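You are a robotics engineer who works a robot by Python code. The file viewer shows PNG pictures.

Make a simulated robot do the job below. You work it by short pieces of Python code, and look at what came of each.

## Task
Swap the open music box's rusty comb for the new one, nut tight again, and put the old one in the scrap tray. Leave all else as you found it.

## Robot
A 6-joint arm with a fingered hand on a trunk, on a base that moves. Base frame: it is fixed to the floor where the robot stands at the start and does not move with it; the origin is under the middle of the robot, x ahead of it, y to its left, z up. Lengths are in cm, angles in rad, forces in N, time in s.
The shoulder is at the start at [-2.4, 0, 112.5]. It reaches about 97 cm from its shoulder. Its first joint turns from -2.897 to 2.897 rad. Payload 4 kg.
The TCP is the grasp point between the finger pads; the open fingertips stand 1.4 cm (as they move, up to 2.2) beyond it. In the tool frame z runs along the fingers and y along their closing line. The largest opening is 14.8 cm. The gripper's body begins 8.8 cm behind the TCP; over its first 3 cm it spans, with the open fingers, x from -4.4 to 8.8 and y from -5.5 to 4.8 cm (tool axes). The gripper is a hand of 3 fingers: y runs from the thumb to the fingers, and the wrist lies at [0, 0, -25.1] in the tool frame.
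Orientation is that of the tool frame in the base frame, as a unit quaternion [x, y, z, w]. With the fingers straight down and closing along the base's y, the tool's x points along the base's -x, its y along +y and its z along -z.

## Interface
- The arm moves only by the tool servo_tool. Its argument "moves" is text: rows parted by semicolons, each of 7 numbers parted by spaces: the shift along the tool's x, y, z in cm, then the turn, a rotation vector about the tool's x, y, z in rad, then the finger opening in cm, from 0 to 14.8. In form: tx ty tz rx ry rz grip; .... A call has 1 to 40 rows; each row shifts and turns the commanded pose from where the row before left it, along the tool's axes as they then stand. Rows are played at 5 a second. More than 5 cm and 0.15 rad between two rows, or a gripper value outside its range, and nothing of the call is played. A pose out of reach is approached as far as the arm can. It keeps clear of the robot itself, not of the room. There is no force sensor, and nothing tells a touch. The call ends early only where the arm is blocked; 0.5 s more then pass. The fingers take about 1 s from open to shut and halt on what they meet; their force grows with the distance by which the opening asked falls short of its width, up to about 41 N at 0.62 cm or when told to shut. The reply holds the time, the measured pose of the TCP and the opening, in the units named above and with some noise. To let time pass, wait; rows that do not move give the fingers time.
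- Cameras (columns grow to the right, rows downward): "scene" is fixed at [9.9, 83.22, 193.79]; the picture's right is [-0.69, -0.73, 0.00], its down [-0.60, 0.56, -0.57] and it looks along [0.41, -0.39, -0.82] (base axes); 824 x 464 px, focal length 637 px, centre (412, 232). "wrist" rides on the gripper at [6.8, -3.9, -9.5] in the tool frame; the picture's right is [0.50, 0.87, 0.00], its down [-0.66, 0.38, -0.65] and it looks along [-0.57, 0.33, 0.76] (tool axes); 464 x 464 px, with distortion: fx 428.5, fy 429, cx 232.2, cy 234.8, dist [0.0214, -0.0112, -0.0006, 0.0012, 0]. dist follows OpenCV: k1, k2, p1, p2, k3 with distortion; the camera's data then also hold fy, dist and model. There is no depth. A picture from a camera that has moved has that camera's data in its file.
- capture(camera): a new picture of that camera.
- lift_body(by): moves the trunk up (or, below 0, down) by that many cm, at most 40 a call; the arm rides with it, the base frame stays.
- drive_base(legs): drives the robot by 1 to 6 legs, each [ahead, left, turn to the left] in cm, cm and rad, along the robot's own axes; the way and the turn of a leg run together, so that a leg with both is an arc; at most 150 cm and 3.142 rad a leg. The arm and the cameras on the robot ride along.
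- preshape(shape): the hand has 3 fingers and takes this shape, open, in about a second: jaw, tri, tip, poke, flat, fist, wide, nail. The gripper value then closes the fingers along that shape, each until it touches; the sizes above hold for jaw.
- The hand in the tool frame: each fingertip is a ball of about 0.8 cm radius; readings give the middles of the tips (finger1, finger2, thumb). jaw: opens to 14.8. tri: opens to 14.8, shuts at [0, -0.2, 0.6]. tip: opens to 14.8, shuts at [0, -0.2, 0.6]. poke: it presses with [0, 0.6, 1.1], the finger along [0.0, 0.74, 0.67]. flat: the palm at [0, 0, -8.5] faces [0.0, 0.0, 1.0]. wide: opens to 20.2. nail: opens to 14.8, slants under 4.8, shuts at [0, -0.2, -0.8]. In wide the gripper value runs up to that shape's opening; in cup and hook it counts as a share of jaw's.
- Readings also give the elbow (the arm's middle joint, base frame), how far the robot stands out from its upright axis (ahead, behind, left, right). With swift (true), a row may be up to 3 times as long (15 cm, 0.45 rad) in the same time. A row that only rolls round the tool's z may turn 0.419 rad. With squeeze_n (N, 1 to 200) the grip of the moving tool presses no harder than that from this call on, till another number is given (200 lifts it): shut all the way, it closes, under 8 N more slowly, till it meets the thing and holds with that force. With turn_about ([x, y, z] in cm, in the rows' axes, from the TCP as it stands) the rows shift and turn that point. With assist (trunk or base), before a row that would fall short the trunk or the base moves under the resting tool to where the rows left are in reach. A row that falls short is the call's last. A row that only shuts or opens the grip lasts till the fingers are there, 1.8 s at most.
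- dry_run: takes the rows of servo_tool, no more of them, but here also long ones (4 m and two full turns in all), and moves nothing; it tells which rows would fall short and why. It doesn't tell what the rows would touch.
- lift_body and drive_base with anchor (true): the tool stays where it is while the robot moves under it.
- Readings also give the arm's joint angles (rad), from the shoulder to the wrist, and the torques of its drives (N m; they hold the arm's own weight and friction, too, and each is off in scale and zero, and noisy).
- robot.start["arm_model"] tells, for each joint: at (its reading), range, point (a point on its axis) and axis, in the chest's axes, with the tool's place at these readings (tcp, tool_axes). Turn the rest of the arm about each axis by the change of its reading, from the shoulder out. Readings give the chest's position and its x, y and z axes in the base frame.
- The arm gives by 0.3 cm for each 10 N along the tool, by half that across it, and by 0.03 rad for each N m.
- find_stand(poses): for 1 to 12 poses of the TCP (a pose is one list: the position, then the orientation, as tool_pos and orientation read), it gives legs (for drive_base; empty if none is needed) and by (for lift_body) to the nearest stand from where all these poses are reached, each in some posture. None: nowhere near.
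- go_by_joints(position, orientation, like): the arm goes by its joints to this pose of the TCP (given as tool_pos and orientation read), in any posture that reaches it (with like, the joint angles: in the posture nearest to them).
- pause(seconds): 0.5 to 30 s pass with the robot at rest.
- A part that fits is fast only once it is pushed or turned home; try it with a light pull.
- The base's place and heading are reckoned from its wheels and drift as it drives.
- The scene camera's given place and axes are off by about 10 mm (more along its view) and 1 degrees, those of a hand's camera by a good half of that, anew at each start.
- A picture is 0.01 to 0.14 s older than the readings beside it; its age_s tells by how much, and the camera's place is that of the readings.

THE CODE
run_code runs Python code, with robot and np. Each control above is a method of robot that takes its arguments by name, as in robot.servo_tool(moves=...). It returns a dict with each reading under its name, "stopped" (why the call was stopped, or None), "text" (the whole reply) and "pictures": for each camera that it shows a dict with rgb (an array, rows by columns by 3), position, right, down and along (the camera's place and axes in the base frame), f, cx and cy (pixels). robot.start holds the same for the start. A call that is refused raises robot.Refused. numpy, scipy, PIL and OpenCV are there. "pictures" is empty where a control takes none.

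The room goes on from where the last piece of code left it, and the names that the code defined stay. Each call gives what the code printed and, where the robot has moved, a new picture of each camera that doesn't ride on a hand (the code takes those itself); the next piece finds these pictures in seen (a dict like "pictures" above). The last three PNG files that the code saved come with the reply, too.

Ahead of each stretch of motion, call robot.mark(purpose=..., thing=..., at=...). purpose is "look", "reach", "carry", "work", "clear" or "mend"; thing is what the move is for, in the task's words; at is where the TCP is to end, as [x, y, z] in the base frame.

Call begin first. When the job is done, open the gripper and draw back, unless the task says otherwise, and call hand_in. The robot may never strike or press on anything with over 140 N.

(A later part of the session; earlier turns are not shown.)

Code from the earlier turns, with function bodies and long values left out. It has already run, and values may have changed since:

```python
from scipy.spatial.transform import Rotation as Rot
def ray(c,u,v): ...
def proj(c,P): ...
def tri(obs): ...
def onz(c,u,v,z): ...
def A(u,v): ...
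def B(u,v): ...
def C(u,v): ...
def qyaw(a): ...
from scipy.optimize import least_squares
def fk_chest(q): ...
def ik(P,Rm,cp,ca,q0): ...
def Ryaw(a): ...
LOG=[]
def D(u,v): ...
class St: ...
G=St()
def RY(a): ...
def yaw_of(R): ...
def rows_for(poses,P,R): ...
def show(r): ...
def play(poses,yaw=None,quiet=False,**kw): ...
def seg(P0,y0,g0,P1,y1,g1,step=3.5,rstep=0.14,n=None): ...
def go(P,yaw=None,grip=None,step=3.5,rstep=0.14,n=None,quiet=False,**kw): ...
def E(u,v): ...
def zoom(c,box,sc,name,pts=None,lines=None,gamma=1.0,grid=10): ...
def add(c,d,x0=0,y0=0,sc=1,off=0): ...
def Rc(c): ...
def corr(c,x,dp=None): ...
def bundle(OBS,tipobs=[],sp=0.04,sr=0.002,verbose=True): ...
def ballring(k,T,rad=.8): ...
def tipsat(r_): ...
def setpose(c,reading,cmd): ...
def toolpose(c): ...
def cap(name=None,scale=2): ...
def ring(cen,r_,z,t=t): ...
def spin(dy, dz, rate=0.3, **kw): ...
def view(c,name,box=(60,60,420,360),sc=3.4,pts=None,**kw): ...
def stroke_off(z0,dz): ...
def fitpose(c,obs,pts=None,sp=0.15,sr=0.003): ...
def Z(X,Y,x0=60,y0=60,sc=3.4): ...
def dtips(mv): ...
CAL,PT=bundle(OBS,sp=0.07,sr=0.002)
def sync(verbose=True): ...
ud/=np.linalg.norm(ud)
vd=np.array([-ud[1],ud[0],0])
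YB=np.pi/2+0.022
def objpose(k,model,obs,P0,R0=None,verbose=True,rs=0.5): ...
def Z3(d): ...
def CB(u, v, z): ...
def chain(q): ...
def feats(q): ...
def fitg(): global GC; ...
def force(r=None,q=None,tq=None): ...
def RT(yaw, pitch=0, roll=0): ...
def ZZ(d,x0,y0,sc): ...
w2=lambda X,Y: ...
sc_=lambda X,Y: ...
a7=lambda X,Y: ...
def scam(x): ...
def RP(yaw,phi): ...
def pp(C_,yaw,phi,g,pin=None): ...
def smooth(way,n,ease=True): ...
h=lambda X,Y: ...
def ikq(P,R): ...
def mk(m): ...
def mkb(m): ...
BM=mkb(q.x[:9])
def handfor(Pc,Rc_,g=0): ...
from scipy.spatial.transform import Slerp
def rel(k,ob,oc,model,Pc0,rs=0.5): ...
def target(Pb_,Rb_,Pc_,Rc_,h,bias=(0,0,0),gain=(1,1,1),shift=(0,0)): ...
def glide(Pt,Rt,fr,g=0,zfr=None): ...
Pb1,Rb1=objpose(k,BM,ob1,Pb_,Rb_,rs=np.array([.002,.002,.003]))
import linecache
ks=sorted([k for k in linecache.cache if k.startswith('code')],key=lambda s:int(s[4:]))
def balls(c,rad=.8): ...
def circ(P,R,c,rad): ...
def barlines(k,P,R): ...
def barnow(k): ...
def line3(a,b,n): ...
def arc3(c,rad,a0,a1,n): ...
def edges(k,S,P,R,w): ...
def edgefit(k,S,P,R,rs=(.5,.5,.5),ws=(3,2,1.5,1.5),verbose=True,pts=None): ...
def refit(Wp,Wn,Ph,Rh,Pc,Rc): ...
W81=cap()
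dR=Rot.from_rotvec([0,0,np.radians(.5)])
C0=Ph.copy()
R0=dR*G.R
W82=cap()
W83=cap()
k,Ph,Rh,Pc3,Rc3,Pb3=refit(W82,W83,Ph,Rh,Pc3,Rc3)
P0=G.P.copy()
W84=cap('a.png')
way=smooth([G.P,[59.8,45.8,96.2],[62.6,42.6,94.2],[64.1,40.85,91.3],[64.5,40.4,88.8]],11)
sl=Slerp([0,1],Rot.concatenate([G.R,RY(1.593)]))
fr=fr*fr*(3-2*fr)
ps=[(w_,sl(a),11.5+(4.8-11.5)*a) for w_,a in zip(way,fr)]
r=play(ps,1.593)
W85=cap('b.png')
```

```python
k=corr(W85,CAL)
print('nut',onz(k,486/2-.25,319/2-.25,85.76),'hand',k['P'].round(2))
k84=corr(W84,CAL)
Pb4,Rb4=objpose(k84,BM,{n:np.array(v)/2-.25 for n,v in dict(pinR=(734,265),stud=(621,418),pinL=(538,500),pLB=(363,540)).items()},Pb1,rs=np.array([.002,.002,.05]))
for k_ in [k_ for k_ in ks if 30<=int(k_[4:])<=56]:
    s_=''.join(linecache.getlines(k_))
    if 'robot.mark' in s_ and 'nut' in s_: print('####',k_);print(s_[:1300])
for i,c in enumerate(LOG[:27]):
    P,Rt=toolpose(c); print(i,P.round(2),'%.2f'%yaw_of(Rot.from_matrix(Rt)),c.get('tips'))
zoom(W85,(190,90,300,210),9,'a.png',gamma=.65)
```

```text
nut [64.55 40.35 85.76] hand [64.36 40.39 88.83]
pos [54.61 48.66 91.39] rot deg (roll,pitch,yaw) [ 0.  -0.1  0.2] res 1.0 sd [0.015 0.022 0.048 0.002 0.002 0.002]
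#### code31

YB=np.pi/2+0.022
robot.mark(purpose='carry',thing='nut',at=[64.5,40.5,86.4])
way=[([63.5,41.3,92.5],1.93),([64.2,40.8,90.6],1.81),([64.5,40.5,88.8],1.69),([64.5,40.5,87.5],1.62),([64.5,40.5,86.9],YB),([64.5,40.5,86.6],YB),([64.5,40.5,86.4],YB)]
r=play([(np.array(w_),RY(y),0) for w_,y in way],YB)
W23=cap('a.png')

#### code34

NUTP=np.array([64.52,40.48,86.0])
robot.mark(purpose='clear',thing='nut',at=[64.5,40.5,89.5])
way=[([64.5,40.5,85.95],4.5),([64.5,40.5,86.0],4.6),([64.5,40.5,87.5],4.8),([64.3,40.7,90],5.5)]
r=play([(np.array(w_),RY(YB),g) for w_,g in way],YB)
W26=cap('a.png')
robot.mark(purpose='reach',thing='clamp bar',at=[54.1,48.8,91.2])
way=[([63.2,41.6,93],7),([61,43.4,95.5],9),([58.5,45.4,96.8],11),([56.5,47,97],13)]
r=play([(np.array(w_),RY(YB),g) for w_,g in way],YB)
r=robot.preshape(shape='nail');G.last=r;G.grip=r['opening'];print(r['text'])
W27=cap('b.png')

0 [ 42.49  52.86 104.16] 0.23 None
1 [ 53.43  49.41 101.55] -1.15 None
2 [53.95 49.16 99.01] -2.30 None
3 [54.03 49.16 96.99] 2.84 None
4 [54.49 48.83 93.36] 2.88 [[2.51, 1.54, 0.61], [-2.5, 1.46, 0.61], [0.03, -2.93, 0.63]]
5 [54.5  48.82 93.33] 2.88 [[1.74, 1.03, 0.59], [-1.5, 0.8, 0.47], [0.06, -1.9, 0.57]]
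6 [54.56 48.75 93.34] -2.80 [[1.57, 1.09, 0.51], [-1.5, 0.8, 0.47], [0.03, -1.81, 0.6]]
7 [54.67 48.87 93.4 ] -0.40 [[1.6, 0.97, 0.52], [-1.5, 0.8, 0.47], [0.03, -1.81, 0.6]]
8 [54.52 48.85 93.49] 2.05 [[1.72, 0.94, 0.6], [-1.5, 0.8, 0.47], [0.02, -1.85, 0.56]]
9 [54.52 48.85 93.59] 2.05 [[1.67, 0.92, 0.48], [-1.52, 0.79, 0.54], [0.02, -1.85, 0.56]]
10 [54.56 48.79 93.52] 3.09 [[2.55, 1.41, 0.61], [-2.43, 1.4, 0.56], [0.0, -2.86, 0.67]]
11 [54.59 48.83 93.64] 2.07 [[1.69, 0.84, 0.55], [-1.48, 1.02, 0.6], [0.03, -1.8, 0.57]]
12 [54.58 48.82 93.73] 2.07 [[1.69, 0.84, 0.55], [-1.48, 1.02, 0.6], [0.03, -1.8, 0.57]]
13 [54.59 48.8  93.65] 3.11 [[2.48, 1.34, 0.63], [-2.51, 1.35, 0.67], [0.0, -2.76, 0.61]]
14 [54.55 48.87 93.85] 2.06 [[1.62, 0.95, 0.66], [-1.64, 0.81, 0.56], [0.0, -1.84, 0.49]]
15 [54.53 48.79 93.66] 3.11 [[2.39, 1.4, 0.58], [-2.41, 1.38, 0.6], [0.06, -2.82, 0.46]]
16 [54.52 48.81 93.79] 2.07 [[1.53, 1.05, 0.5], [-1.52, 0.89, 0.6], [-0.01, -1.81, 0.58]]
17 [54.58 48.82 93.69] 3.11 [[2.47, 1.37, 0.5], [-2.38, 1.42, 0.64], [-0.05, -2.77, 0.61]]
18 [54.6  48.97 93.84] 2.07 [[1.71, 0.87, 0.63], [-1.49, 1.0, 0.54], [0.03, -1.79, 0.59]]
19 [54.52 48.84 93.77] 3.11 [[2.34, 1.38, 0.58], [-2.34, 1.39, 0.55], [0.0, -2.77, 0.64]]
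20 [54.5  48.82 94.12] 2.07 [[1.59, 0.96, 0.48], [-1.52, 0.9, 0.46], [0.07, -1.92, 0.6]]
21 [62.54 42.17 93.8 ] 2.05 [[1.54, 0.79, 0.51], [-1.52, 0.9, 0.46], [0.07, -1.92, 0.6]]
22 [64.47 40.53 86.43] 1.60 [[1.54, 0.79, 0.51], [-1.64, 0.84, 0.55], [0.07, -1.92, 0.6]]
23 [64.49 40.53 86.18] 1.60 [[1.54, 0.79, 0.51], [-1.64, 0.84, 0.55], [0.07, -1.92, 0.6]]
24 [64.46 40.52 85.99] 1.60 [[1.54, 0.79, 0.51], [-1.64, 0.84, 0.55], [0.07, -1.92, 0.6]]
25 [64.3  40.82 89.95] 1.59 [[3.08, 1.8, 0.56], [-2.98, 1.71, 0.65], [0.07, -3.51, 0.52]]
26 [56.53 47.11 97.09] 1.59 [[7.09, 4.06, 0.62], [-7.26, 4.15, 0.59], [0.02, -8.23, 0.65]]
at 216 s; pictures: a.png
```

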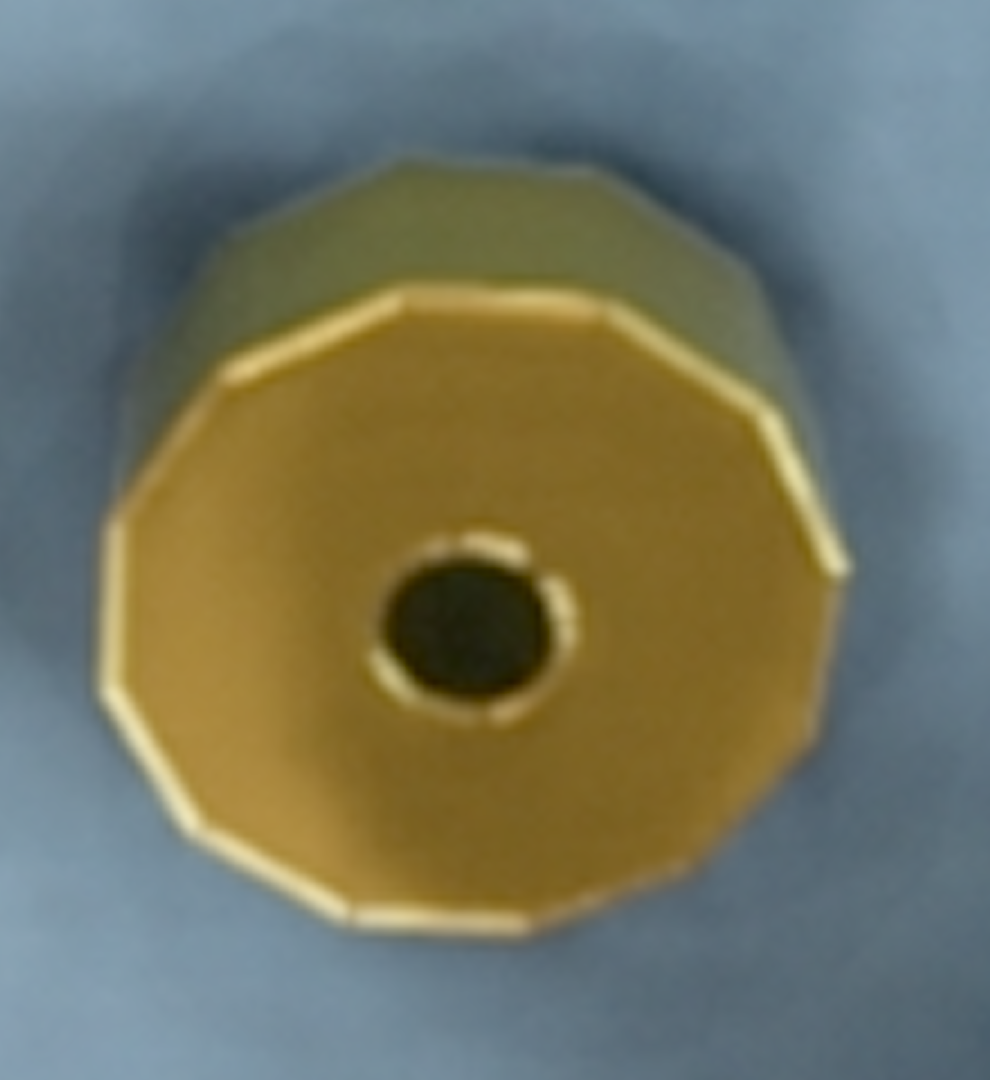

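```python
Pn=np.array([64.64,40.36,85.86]);Ry=RY(1.593)
ps=[(Pn+[0,0,d],Ry,g) for d,g in ((2.3,4.7),(1.4,4.5),(.6,4.3),(.15,4.2),(0,4.2),(0,4.2),(0,0))]
r=play(ps,1.593,squeeze_n=16);print(force(r))
W86=cap()
robot.mark(purpose='carry',thing='nut',at=[54.65,48.65,93.9])
r=play([(Pn+[0,0,d],Ry,0) for d in (.3,.9,1.7)],1.593);print(force(r))
W87=cap()
zoom(W86,(160,130,330,290),5,'a.png',gamma=.65)
zoom(W87,(160,130,330,290),5,'b.png',gamma=.65)
zoom(LOG[20],(160,130,330,290),5,'c.png',gamma=.65)
```

```text
t 218.8 pos [64.53, 40.31, 86.03] cmd [64.64 40.36 85.86] q [0.714, -0.7, 0.002, -0.002] yaw 1.591/1.593 open 2.15 stopped None
  tips [[1.44, 1.0, 0.46], [-1.59, 1.08, 0.56], [0.0, -1.87, 0.55]] j [-0.419, 0.675, 0.0, 1.686, -0.093, 0.656, -2.447] tq [-0.76, -20.44, 0.12, -5.97, -0.22, -0.01, 0.07]
(array([-0.1, -0.1, -1.2]), array([-0.07, -0.72, -0.31, -0.01, -0.04,  0.02]))
t 219.8 pos [64.68, 40.29, 87.78] cmd [64.64 40.36 87.56] q [0.714, -0.7, 0.001, -0.003] yaw 1.591/1.593 open 2.15 stopped None
  tips [[1.58, 0.96, 0.48], [-1.59, 1.08, 0.56], [0.0, -1.87, 0.55]] j [-0.417, 0.642, 0.0, 1.688, -0.089, 0.686, -2.452] tq [-0.53, -19.46, 0.22, -6.2, -0.15, 0.09, 0.03]
(array([-0. , -0. , -0.7]), array([ 0.15,  0.01, -0.38,  0.06,  0.06, -0.02]))
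at 220 s; pictures: scene, a.png, b.png, c.png
```

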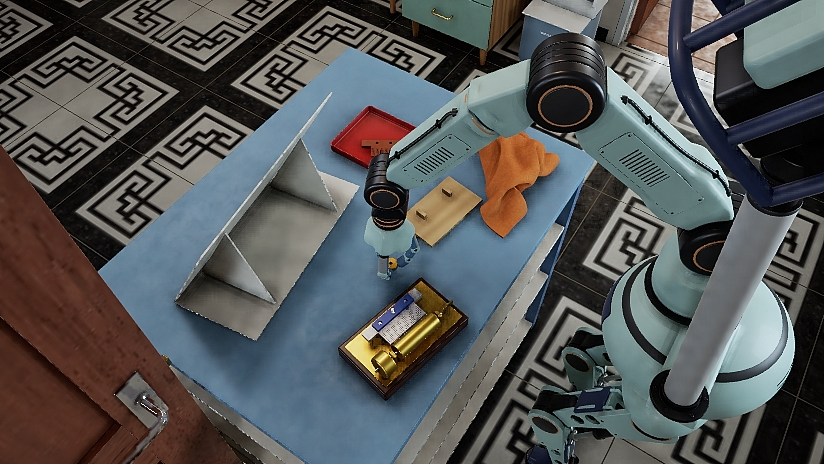

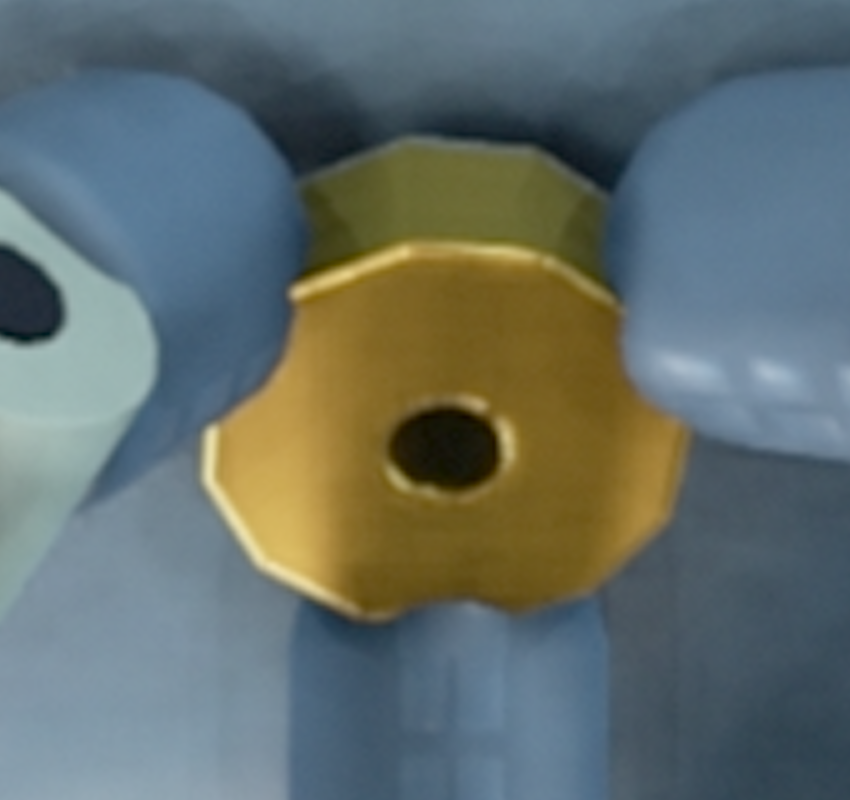

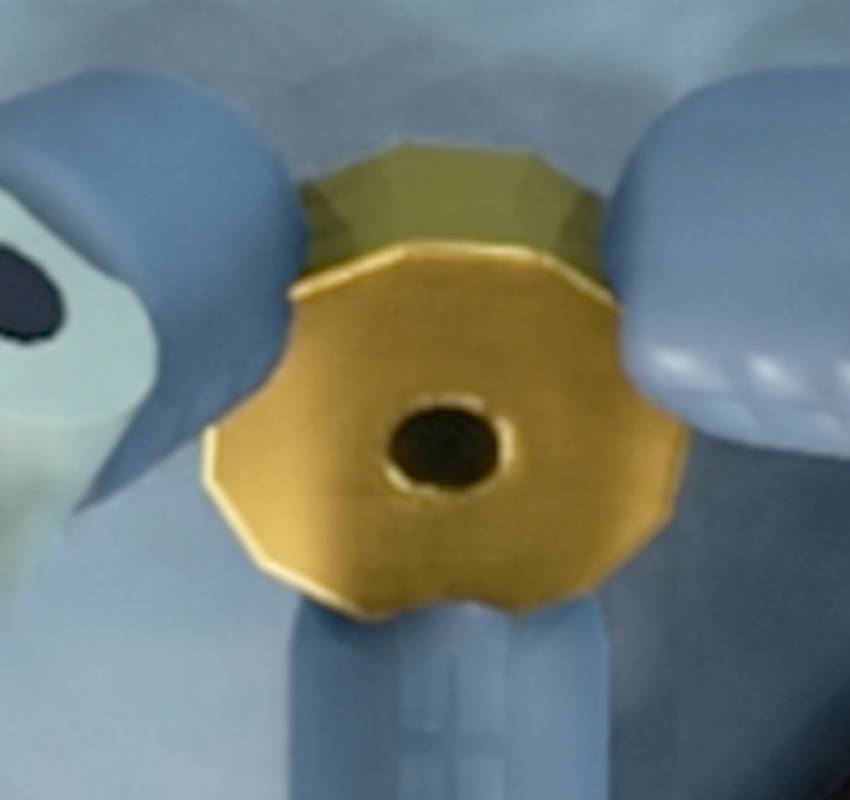

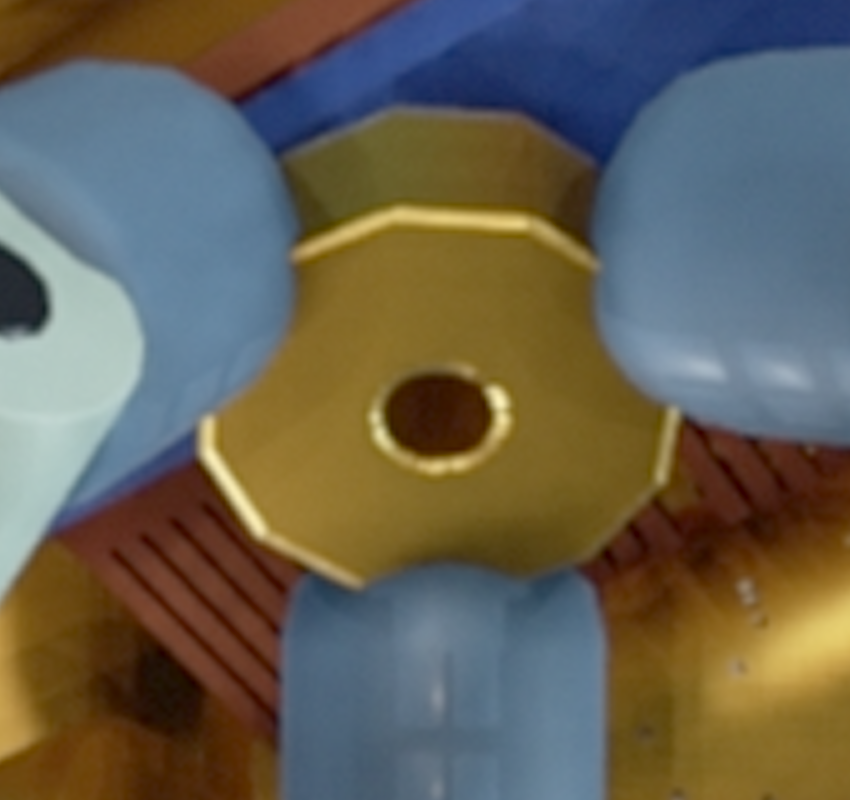

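```python
Y0=2.22
print(ikq(np.array([54.68,48.68,94.9]),RY(Y0)),ikq(np.array([54.68,48.68,93.4]),RY(Y0-5.236)))
way=smooth([G.P,[63.9,41.0,91.0],[61.5,43.0,94.1],[58.0,45.9,95.4],[54.68,48.68,94.9]],13)
fr=np.clip((np.arange(1,14)-2)/10,0,1);fr=fr*fr*(3-2*fr)
ps=[(w_,RY(1.593+(Y0-1.593)*a),0) for w_,a in zip(way,fr)]
d=robot.dry_run(moves=rows_for(ps,G.P,G.R));print(d['text'][:200])
assert 'every row' in d['text']
r=play(ps,Y0);print(force(r))
W88=cap();k=corr(W88,CAL)
zoom(W88,(100,0,440,400),2.8,'a.png',gamma=.65,pts=proj(k,[Pb4+Rb4@np.array(BM[n]) for n in BM]))
zoom(W88,(160,110,330,290),5,'b.png',gamma=.65)
```

```text
[-0.675  0.509  1.717 -0.114  0.815 -2.815] [-0.673  0.533  1.725 -0.117  0.783 -3.859]
every row is in reach
fingertips at the last pose, as now bent (base frame): [[54.8, 46.8, 94.4], [52.8, 49.3, 94.4], [56.0, 49.8, 94.3]]
t 222.8 pos [54.62, 48.62, 95.01] cmd [54.68 48.68 94.9 ] q [0.895, -0.446, 0.0, 0.003] yaw 2.217/2.220 open 2.19 stopped None
  tips [[1.62, 0.87, 0.56], [-1.54, 0.89, 0.54], [0.0, -1.87, 0.55]] j [-0.677, 0.51, 0.0, 1.716, -0.117, 0.82, -2.81] tq [-0.96, -18.2, 0.05, -6.97, -0.13, 0.11, 0.03]
(array([ 0.1, -0.1, -1.4]), array([ 0.05, -0.2 , -0.59,  0.08,  0.08, -0.02]))
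at 223 s; pictures: scene, a.png, b.png
```

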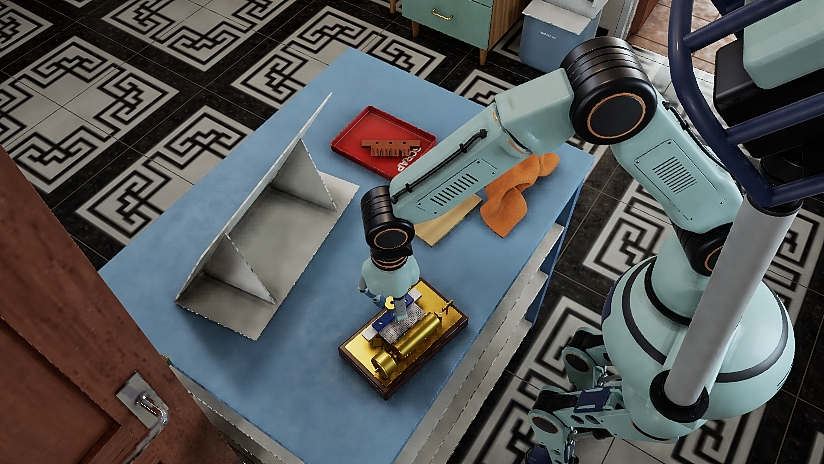

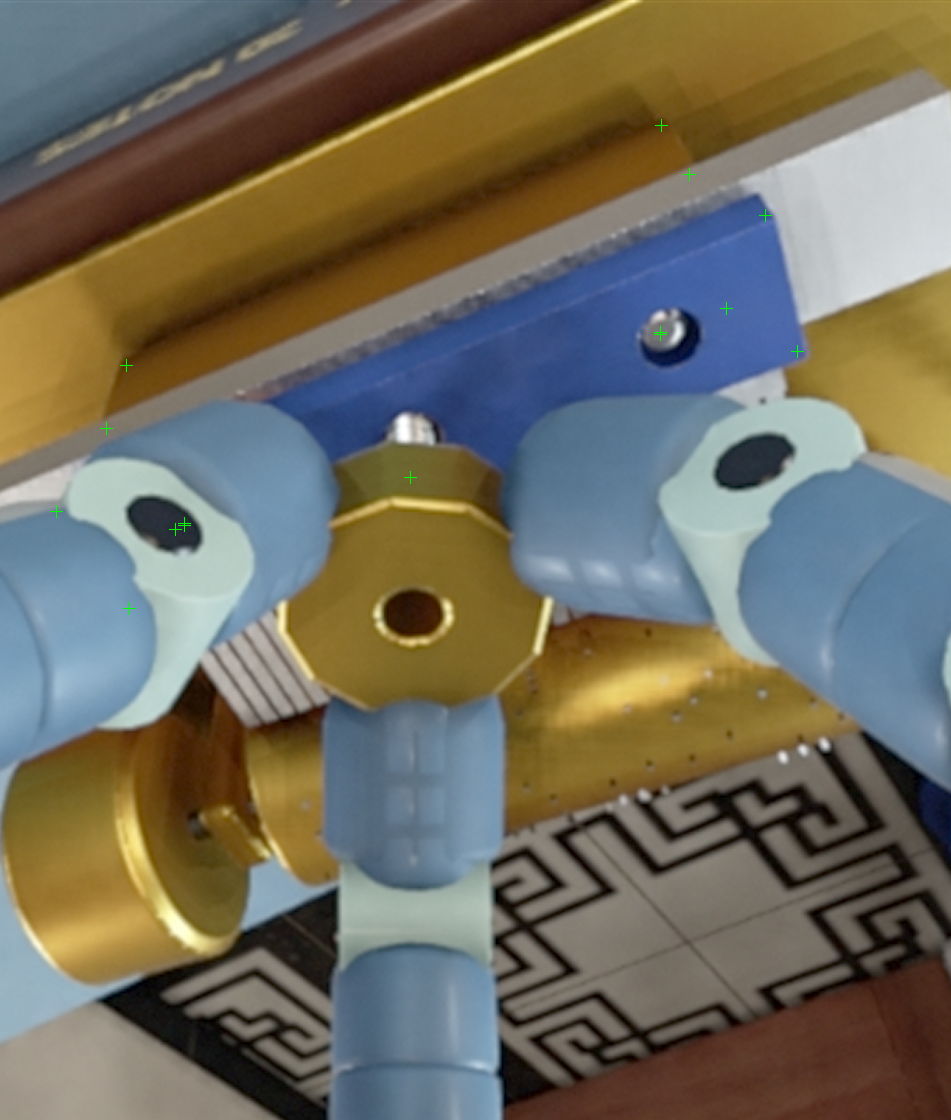

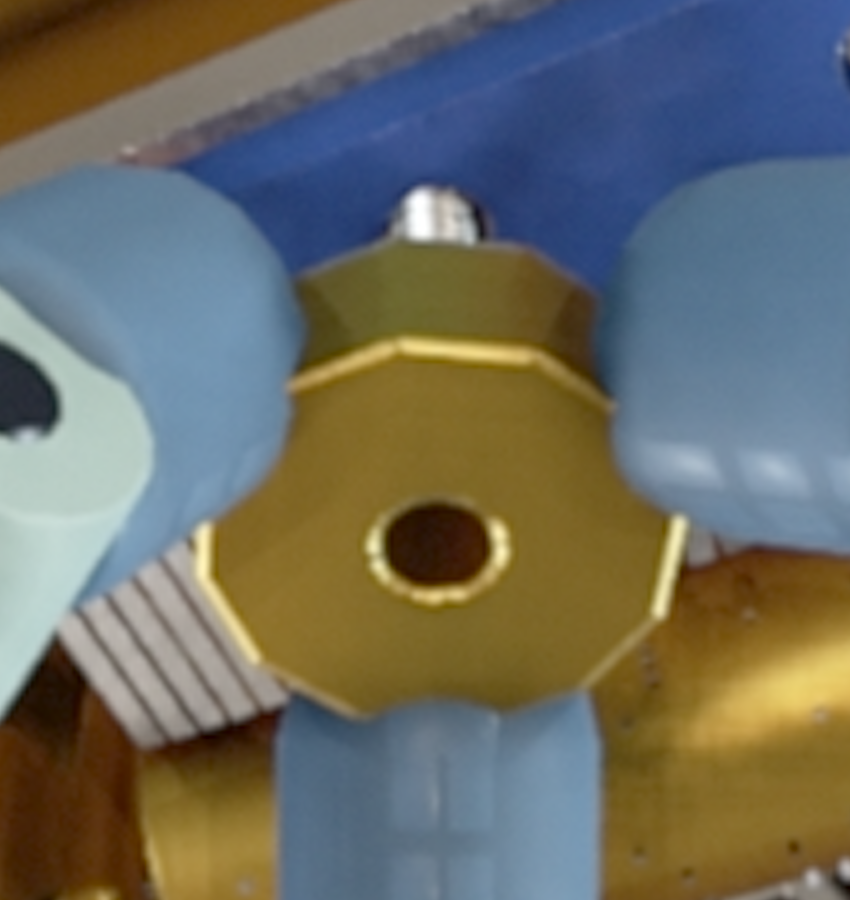

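```python
k85=corr(W85,CAL)
top=[(403,287),(605,292),(775,405),(848,570),(816,735),(697,868),(530,935),(347,928),(185,832),(100,690),(111,522),(218,375)]
bot={0:(405,157),1:(590,167),2:(748,268),11:(228,237)}
def nutpts(x,idx,z): return np.array([[x[0]*np.cos(x[2]-i*np.pi/6),x[0]*np.sin(x[2]-i*np.pi/6),z] for i in idx])
def f(x):
    P=np.array([x[3],x[4],85.76])
    return np.r_[np.ravel(proj(k85,P+nutpts(x,range(12),0))-[Z(*p,190,90,9) for p in top]),np.ravel(proj(k85,P+nutpts(x,bot,-x[1]))-[Z(*p,190,90,9) for p in bot.values()])]
best=min([least_squares(f,[1.45,1.7,a,64.5,40.4]) for a in np.arange(0,6.28,.8)],key=lambda s:s.cost)
xn=best.x;print('R,H,a,x,y',xn.round(3),np.abs(best.fun).max().round(2))
NM={'t%d'%i:nutpts([xn[0],0,0],[i],0)[0] for i in range(12)};NM.update({'b%d'%i:nutpts([xn[0],0,0],[i],-xn[1])[0] for i in range(12)});NM['h']=np.zeros(3)
Rn0=Rot.from_rotvec([0,0,xn[2]+Y0-1.593]).as_matrix()
on=ZZ(dict(t0=(397,338),t1=(538,349),t4=(668,616),t5=(587,691),t8=(253,663),t9=(195,572),b0=(390,238),b1=(528,247),h=(438,546)),160,110,5)
Pn_,Rn_=objpose(k,NM,on,[54.6,48.6,94.8],Rn0)
print('nut axis',Rn_[:,2].round(3),'in tool',(k['Rt'].T@(Pn_-k['P'])).round(2),'bottom',(Pn_-Rn_[:,2]*xn[1]).round(3),'hand',k['P'].round(2))
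zoom(W88,(220,20,420,180),5.5,'a.png',gamma=.65,pts=proj(k,[Pb4+Rb4@np.array(BM[n]) for n in BM]))
zoom(W88,(0,0,464,464),2.4,'b.png',gamma=.65,pts=proj(k,[Pb4+Rb4@np.array(BM[n]) for n in BM]+[Pn_+Rn_@v for v in NM.values()]))
```

```text
R,H,a,x,y [ 1.403  1.066  5.441 64.551 40.391] 0.92
pos [54.64 48.68 94.91] rot deg (roll,pitch,yaw) [-1.   0.9 -0.7] res 1.7 sd [0.023 0.009 0.033 0.008 0.008 0.004]
nut axis [0.019 0.013 1.   ] in tool [ 0.01 -0.04 -0.01] bottom [54.615 48.665 93.848] hand [54.6  48.66 94.91]
at 223 s; pictures: a.png, b.png
```

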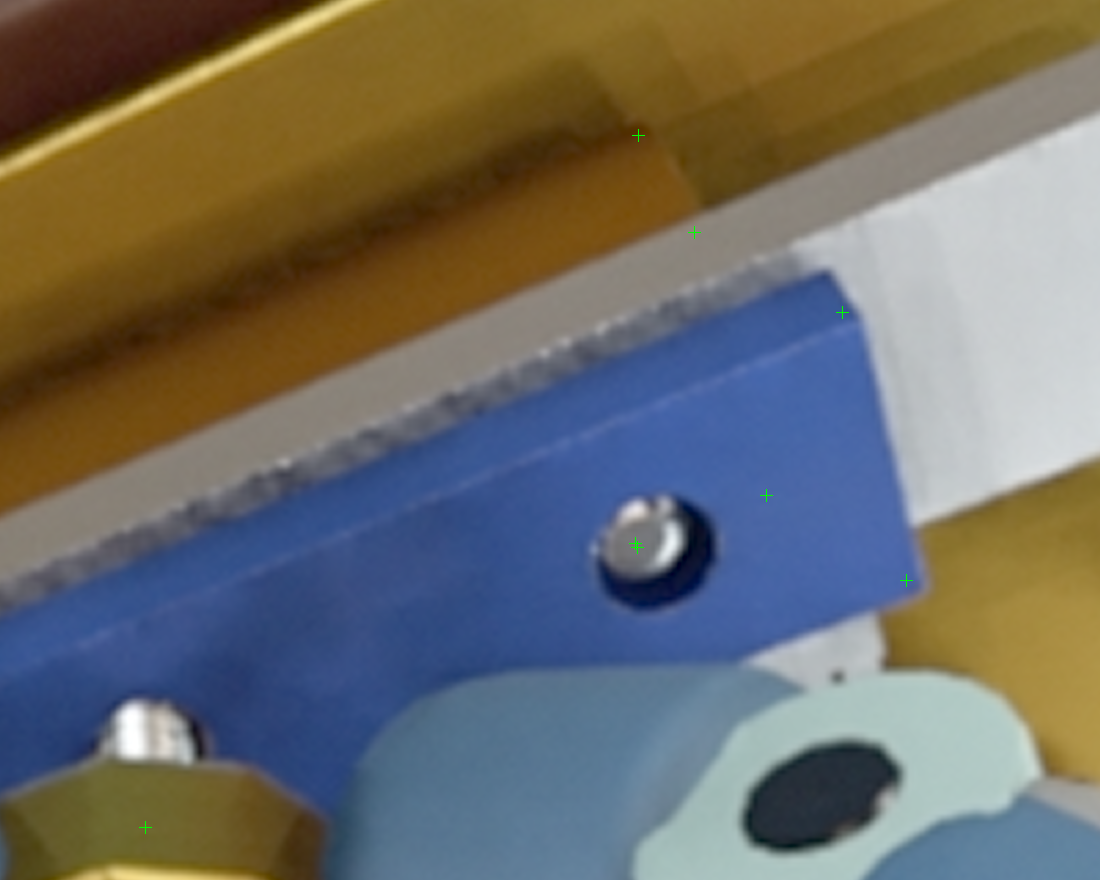

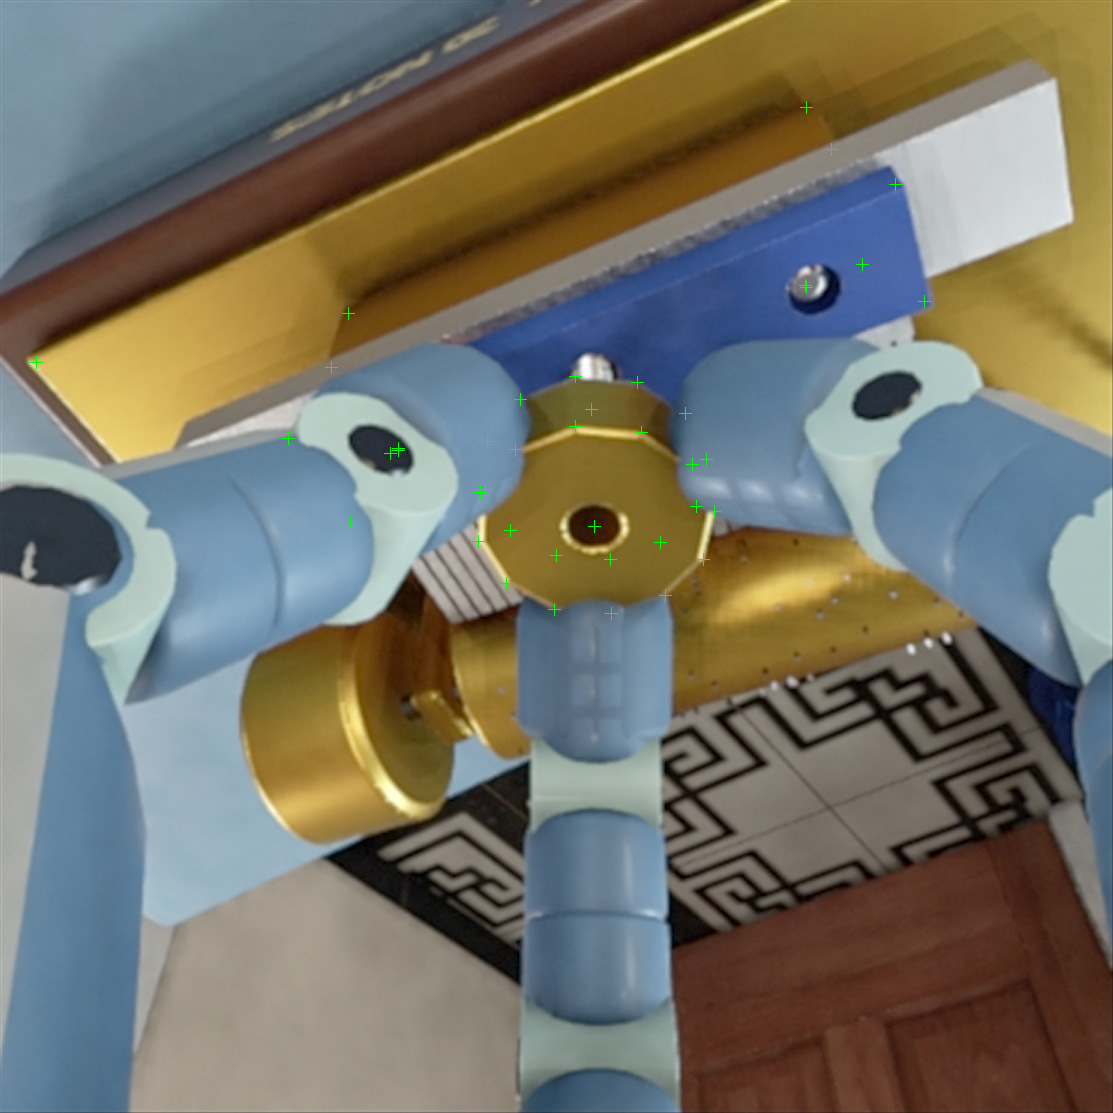

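```python
ob=ZZ(dict(pinR=(635,547),kRBb=(640,128)),220,20,5.5);ob.update(ZZ(dict(kLBb=(345,310),pLB=(29,358)),0,0,2.4))
Pb5,Rb5=objpose(k,BM,ob,Pb4,rs=np.array([.002,.002,.01]))
print('stud foot px',(proj(k,Pb5+[0,0,.1])[0]-[220,20])*5.5)
nb=Pn_-Rn_[:,2]*1.7
e=(Pb5+Pb4)/2-nb;print('offset',e.round(3))
assert np.abs(e[:2]).max()<.15
P0=G.P+[e[0],e[1],0];Ry=G.R
r=play([(P0+[0,0,-d],Ry,0) for d in (.25,.55,.8,.95,1.1)],Y0);print(force(r))
W89=cap();k=corr(W89,CAL)
zoom(W89,(100,0,440,400),2.8,'a.png',gamma=.65,pts=proj(k,[Pb4+Rb4@np.array(BM[n]) for n in BM]))
zoom(W89,(160,110,330,290),5,'b.png',gamma=.65)
```

```text
pos [54.69 48.67 91.52] rot deg (roll,pitch,yaw) [-0.1  0.1 -0.1] res 0.6 sd [0.015 0.009 0.028 0.002 0.002 0.002]
stud foot px [135.1659714  754.53711402]
offset [ 0.046  0.011 -1.76 ]
t 224.1 pos [54.73, 48.62, 93.82] cmd [54.73 48.69 93.8 ] q [0.895, -0.446, 0.0, 0.004] yaw 2.217/2.220 open 2.19 stopped None
  tips [[1.62, 0.87, 0.56], [-1.54, 0.89, 0.54], [0.0, -1.87, 0.55]] j [-0.675, 0.529, 0.0, 1.719, -0.119, 0.799, -2.808] tq [-1.24, -19.28, 0.19, -6.82, -0.17, -0.34, 0.1]
(array([-0.5, -1.1, -0.8]), array([-0.23, -1.1 , -0.54,  0.04, -0.37,  0.05]))
at 224 s; pictures: scene, a.png, b.png
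```

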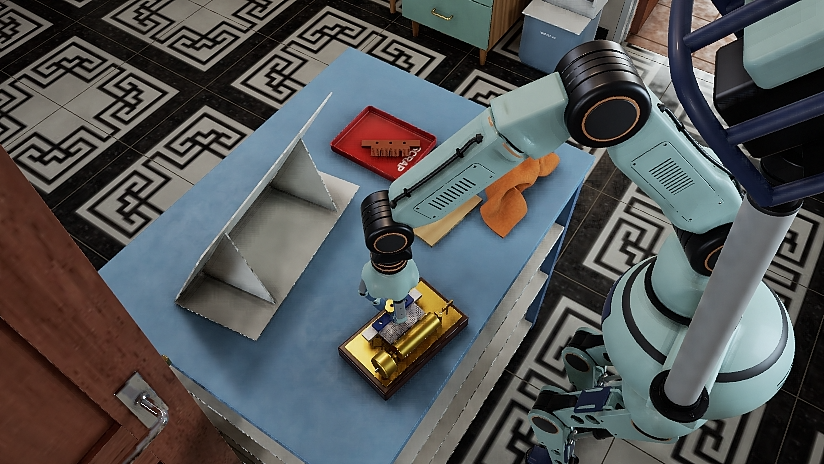

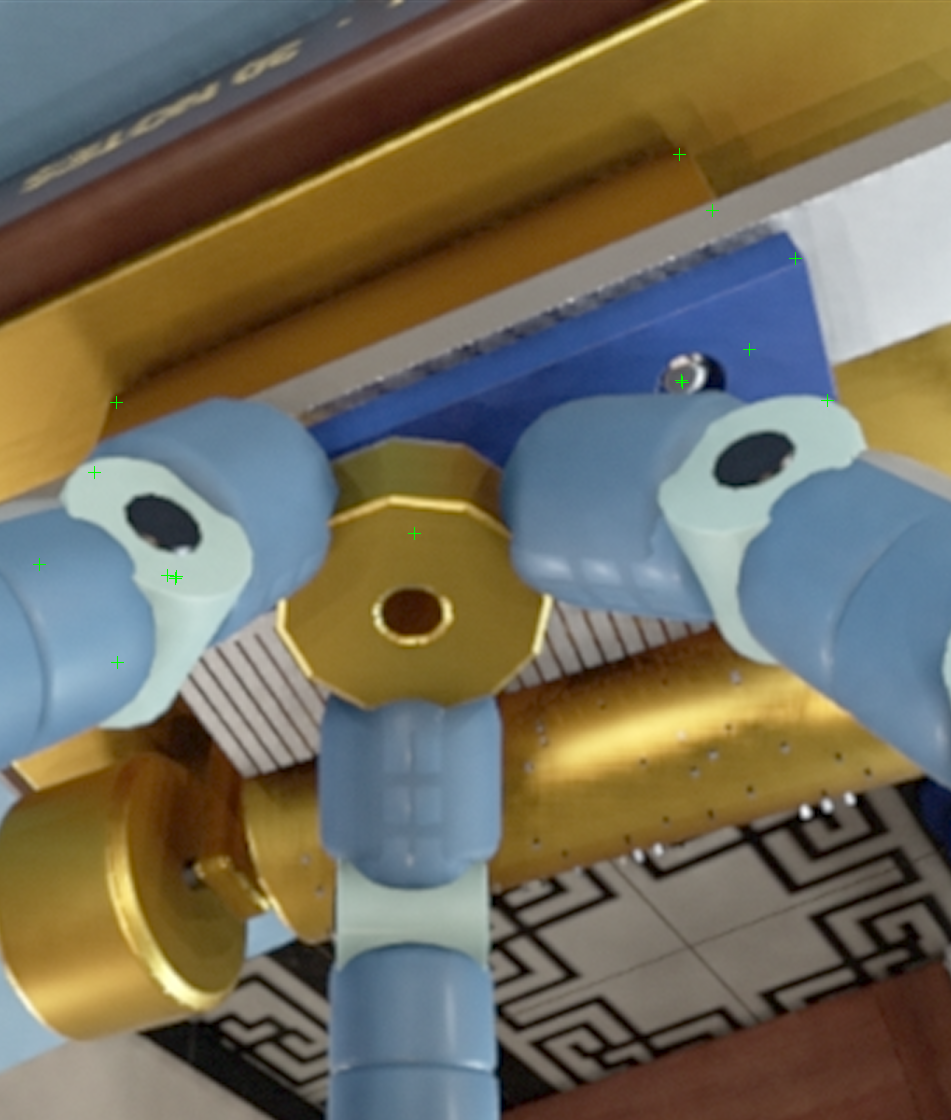

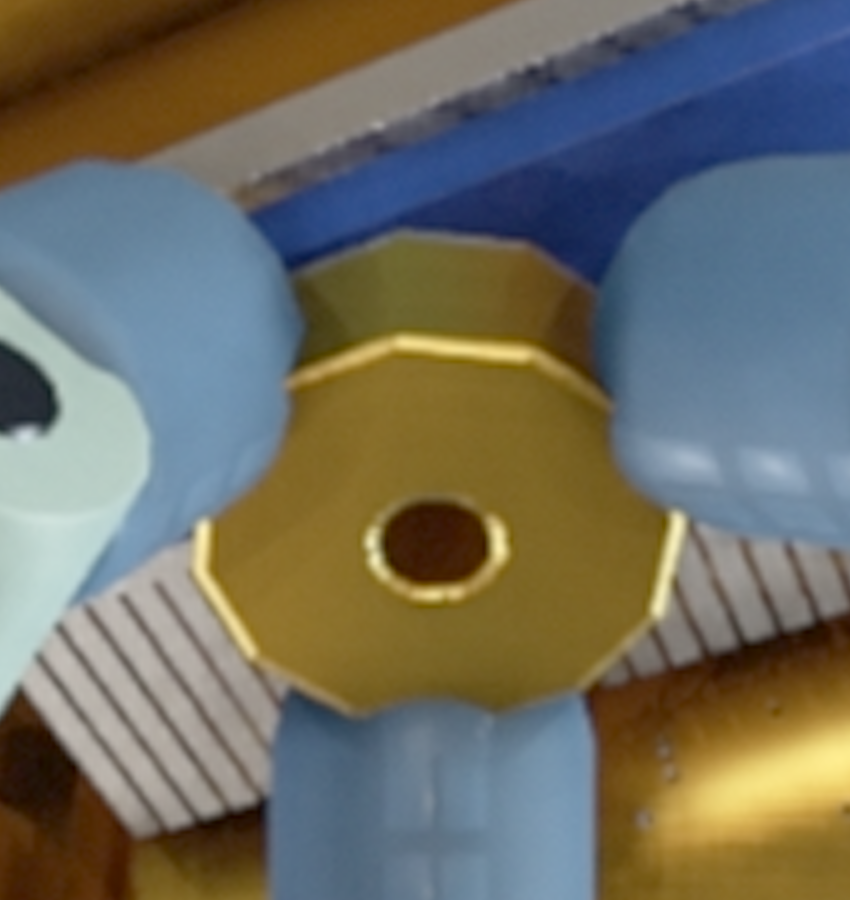

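```python
robot.mark(purpose='work',thing='nut',at=[54.71,48.67,93.1])
P0=G.P+[-.02,-.03,0]
r=play([(P0+[0,0,-d],Ry,0) for d in (.15,.3)],Y0);print(force(r))
W90=cap();k=corr(W90,CAL)
SN=sum([line3(NM['t%d'%i]*.8+NM['t%d'%((i+1)%12)]*.2,NM['t%d'%i]*.2+NM['t%d'%((i+1)%12)]*.8,4) for i in (0,3,4,8,9,7)],[])+sum([line3(NM['b%d'%i]*.8+NM['b%d'%((i+1)%12)]*.2,NM['b%d'%i]*.2+NM['b%d'%((i+1)%12)]*.8,4) for i in (11,0)],[])
zoom(W90,(100,0,440,400),2.8,'a.png',gamma=.65,pts=proj(k,[Pb4+Rb4@np.array(BM[n]) for n in BM]))
zoom(W90,(160,110,330,290),5,'b.png',gamma=.65)
print(k['P'])
```

```text
t 224.7 pos [54.6, 48.58, 93.64] cmd [54.71 48.66 93.5 ] q [0.895, -0.446, 0.0, 0.002] yaw 2.217/2.220 open 2.19 stopped None
  tips [[1.62, 0.87, 0.56], [-1.54, 0.89, 0.54], [0.0, -1.87, 0.55]] j [-0.674, 0.529, 0.0, 1.723, -0.119, 0.791, -2.808] tq [-1.06, -18.01, 0.09, -6.2, -0.23, -0.31, 0.08]
(array([-0.6, -0.9,  1.4]), array([-0.05,  0.16,  0.07, -0.02, -0.34,  0.03]))
[54.60705121 48.64493385 93.56474105]
at 225 s; pictures: scene, a.png, b.png
```

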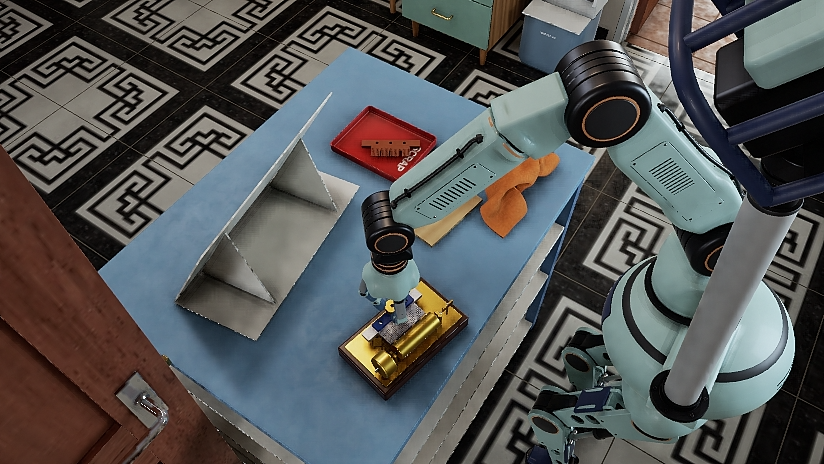

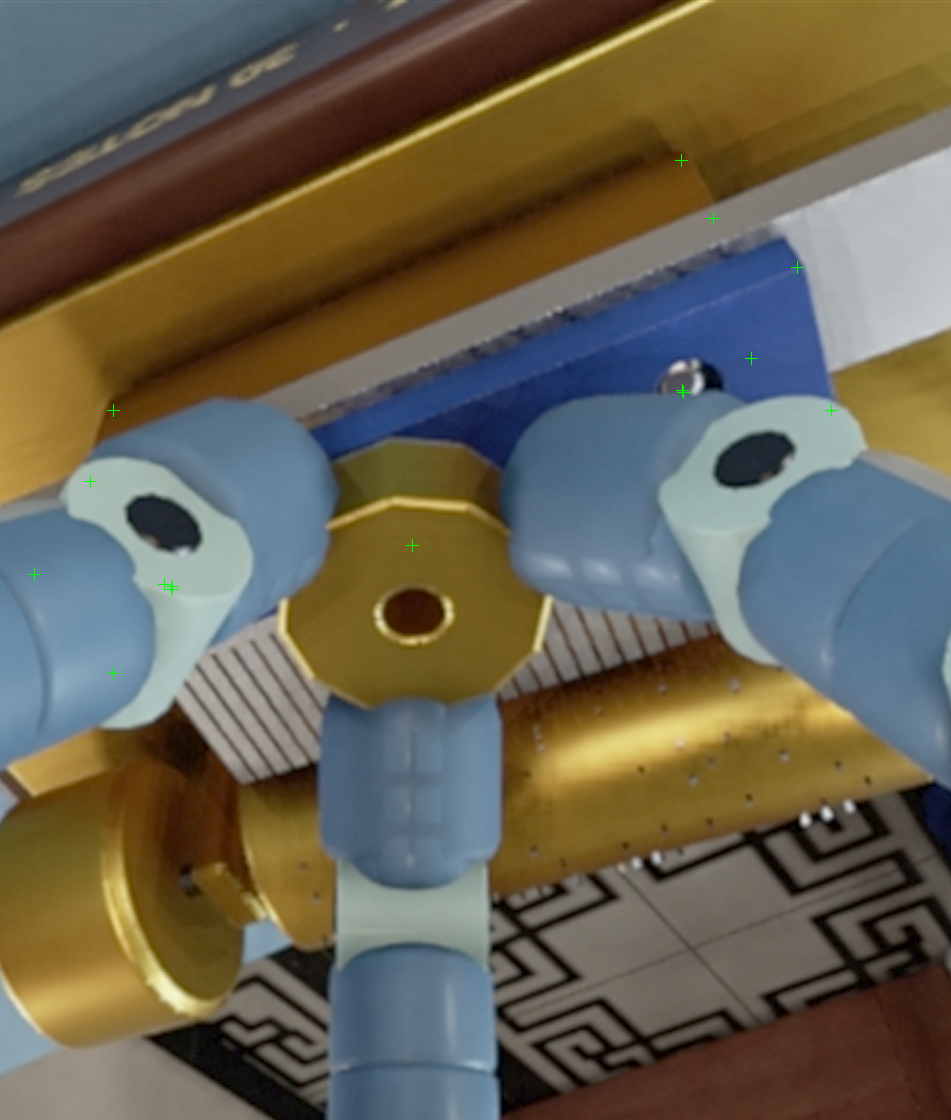

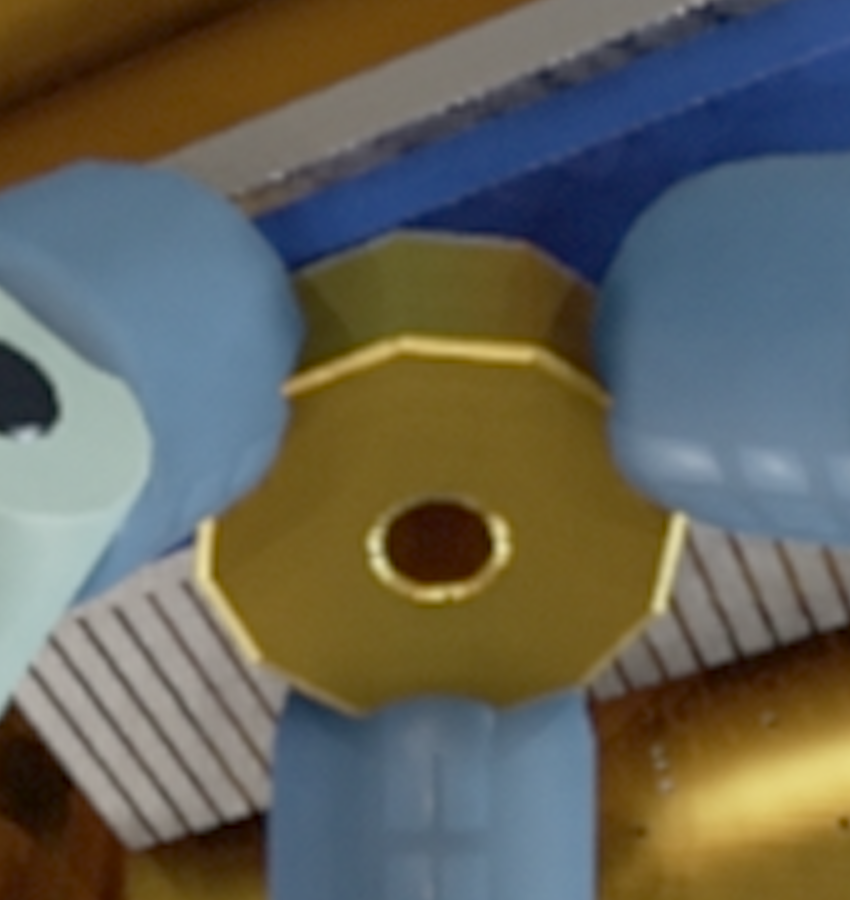

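```python
SX=np.array([54.70,48.66])
def turn_on(z0,z1,dy=5.236,n=16,sq=16,close=False):
    y=G.yaw;Pa=np.r_[SX,z0];Pz=np.r_[SX,z1]
    ps=([(Pa,RY(y),0)] if close else [])+seg(G.P if not close else Pa,y,0,Pz,y-dy,0,n=n)
    r=play(ps,y-dy,squeeze_n=sq);print(force(r));return r
def wind_back(z,dy=5.236,n=14,g=4.0):
    y=G.yaw;P1=np.r_[SX,z]
    ps=[(G.P,RY(y),g),(P1,RY(y),g)]+seg(P1,y,g,P1,y+dy,g,n=n)
    r=play(ps,y+dy);return r
r=turn_on(93.5,93.40)
W91=cap();k=corr(W91,CAL);print(k['P'])
zoom(W91,(60,0,440,400),2.6,'a.png',gamma=.65,pts=proj(k,[Pb4+Rb4@np.array(BM[n]) for n in BM]))
zoom(W91,(160,110,330,290),5,'b.png',gamma=.65)
```

```text
t 228.4 pos [54.7, 48.59, 93.49] cmd [54.7  48.66 93.4 ] q [0.998, 0.062, 0.0, -0.001] yaw -3.018/-3.016 open 2.21 stopped None
  tips [[1.62, 0.87, 0.56], [-1.54, 0.89, 0.54], [0.0, -1.87, 0.55]] j [-0.672, 0.531, 0.0, 1.726, -0.113, 0.784, 2.419] tq [-1.11, -16.71, -0.05, -5.9, 0.19, -0.85, 0.09]
(array([-0.5, -3.3,  5.1]), array([-0.1 ,  1.47,  0.34,  0.4 , -0.88,  0.04]))
[54.63005989 48.60961224 93.48322571]
at 228 s; pictures: scene, a.png, b.png
```

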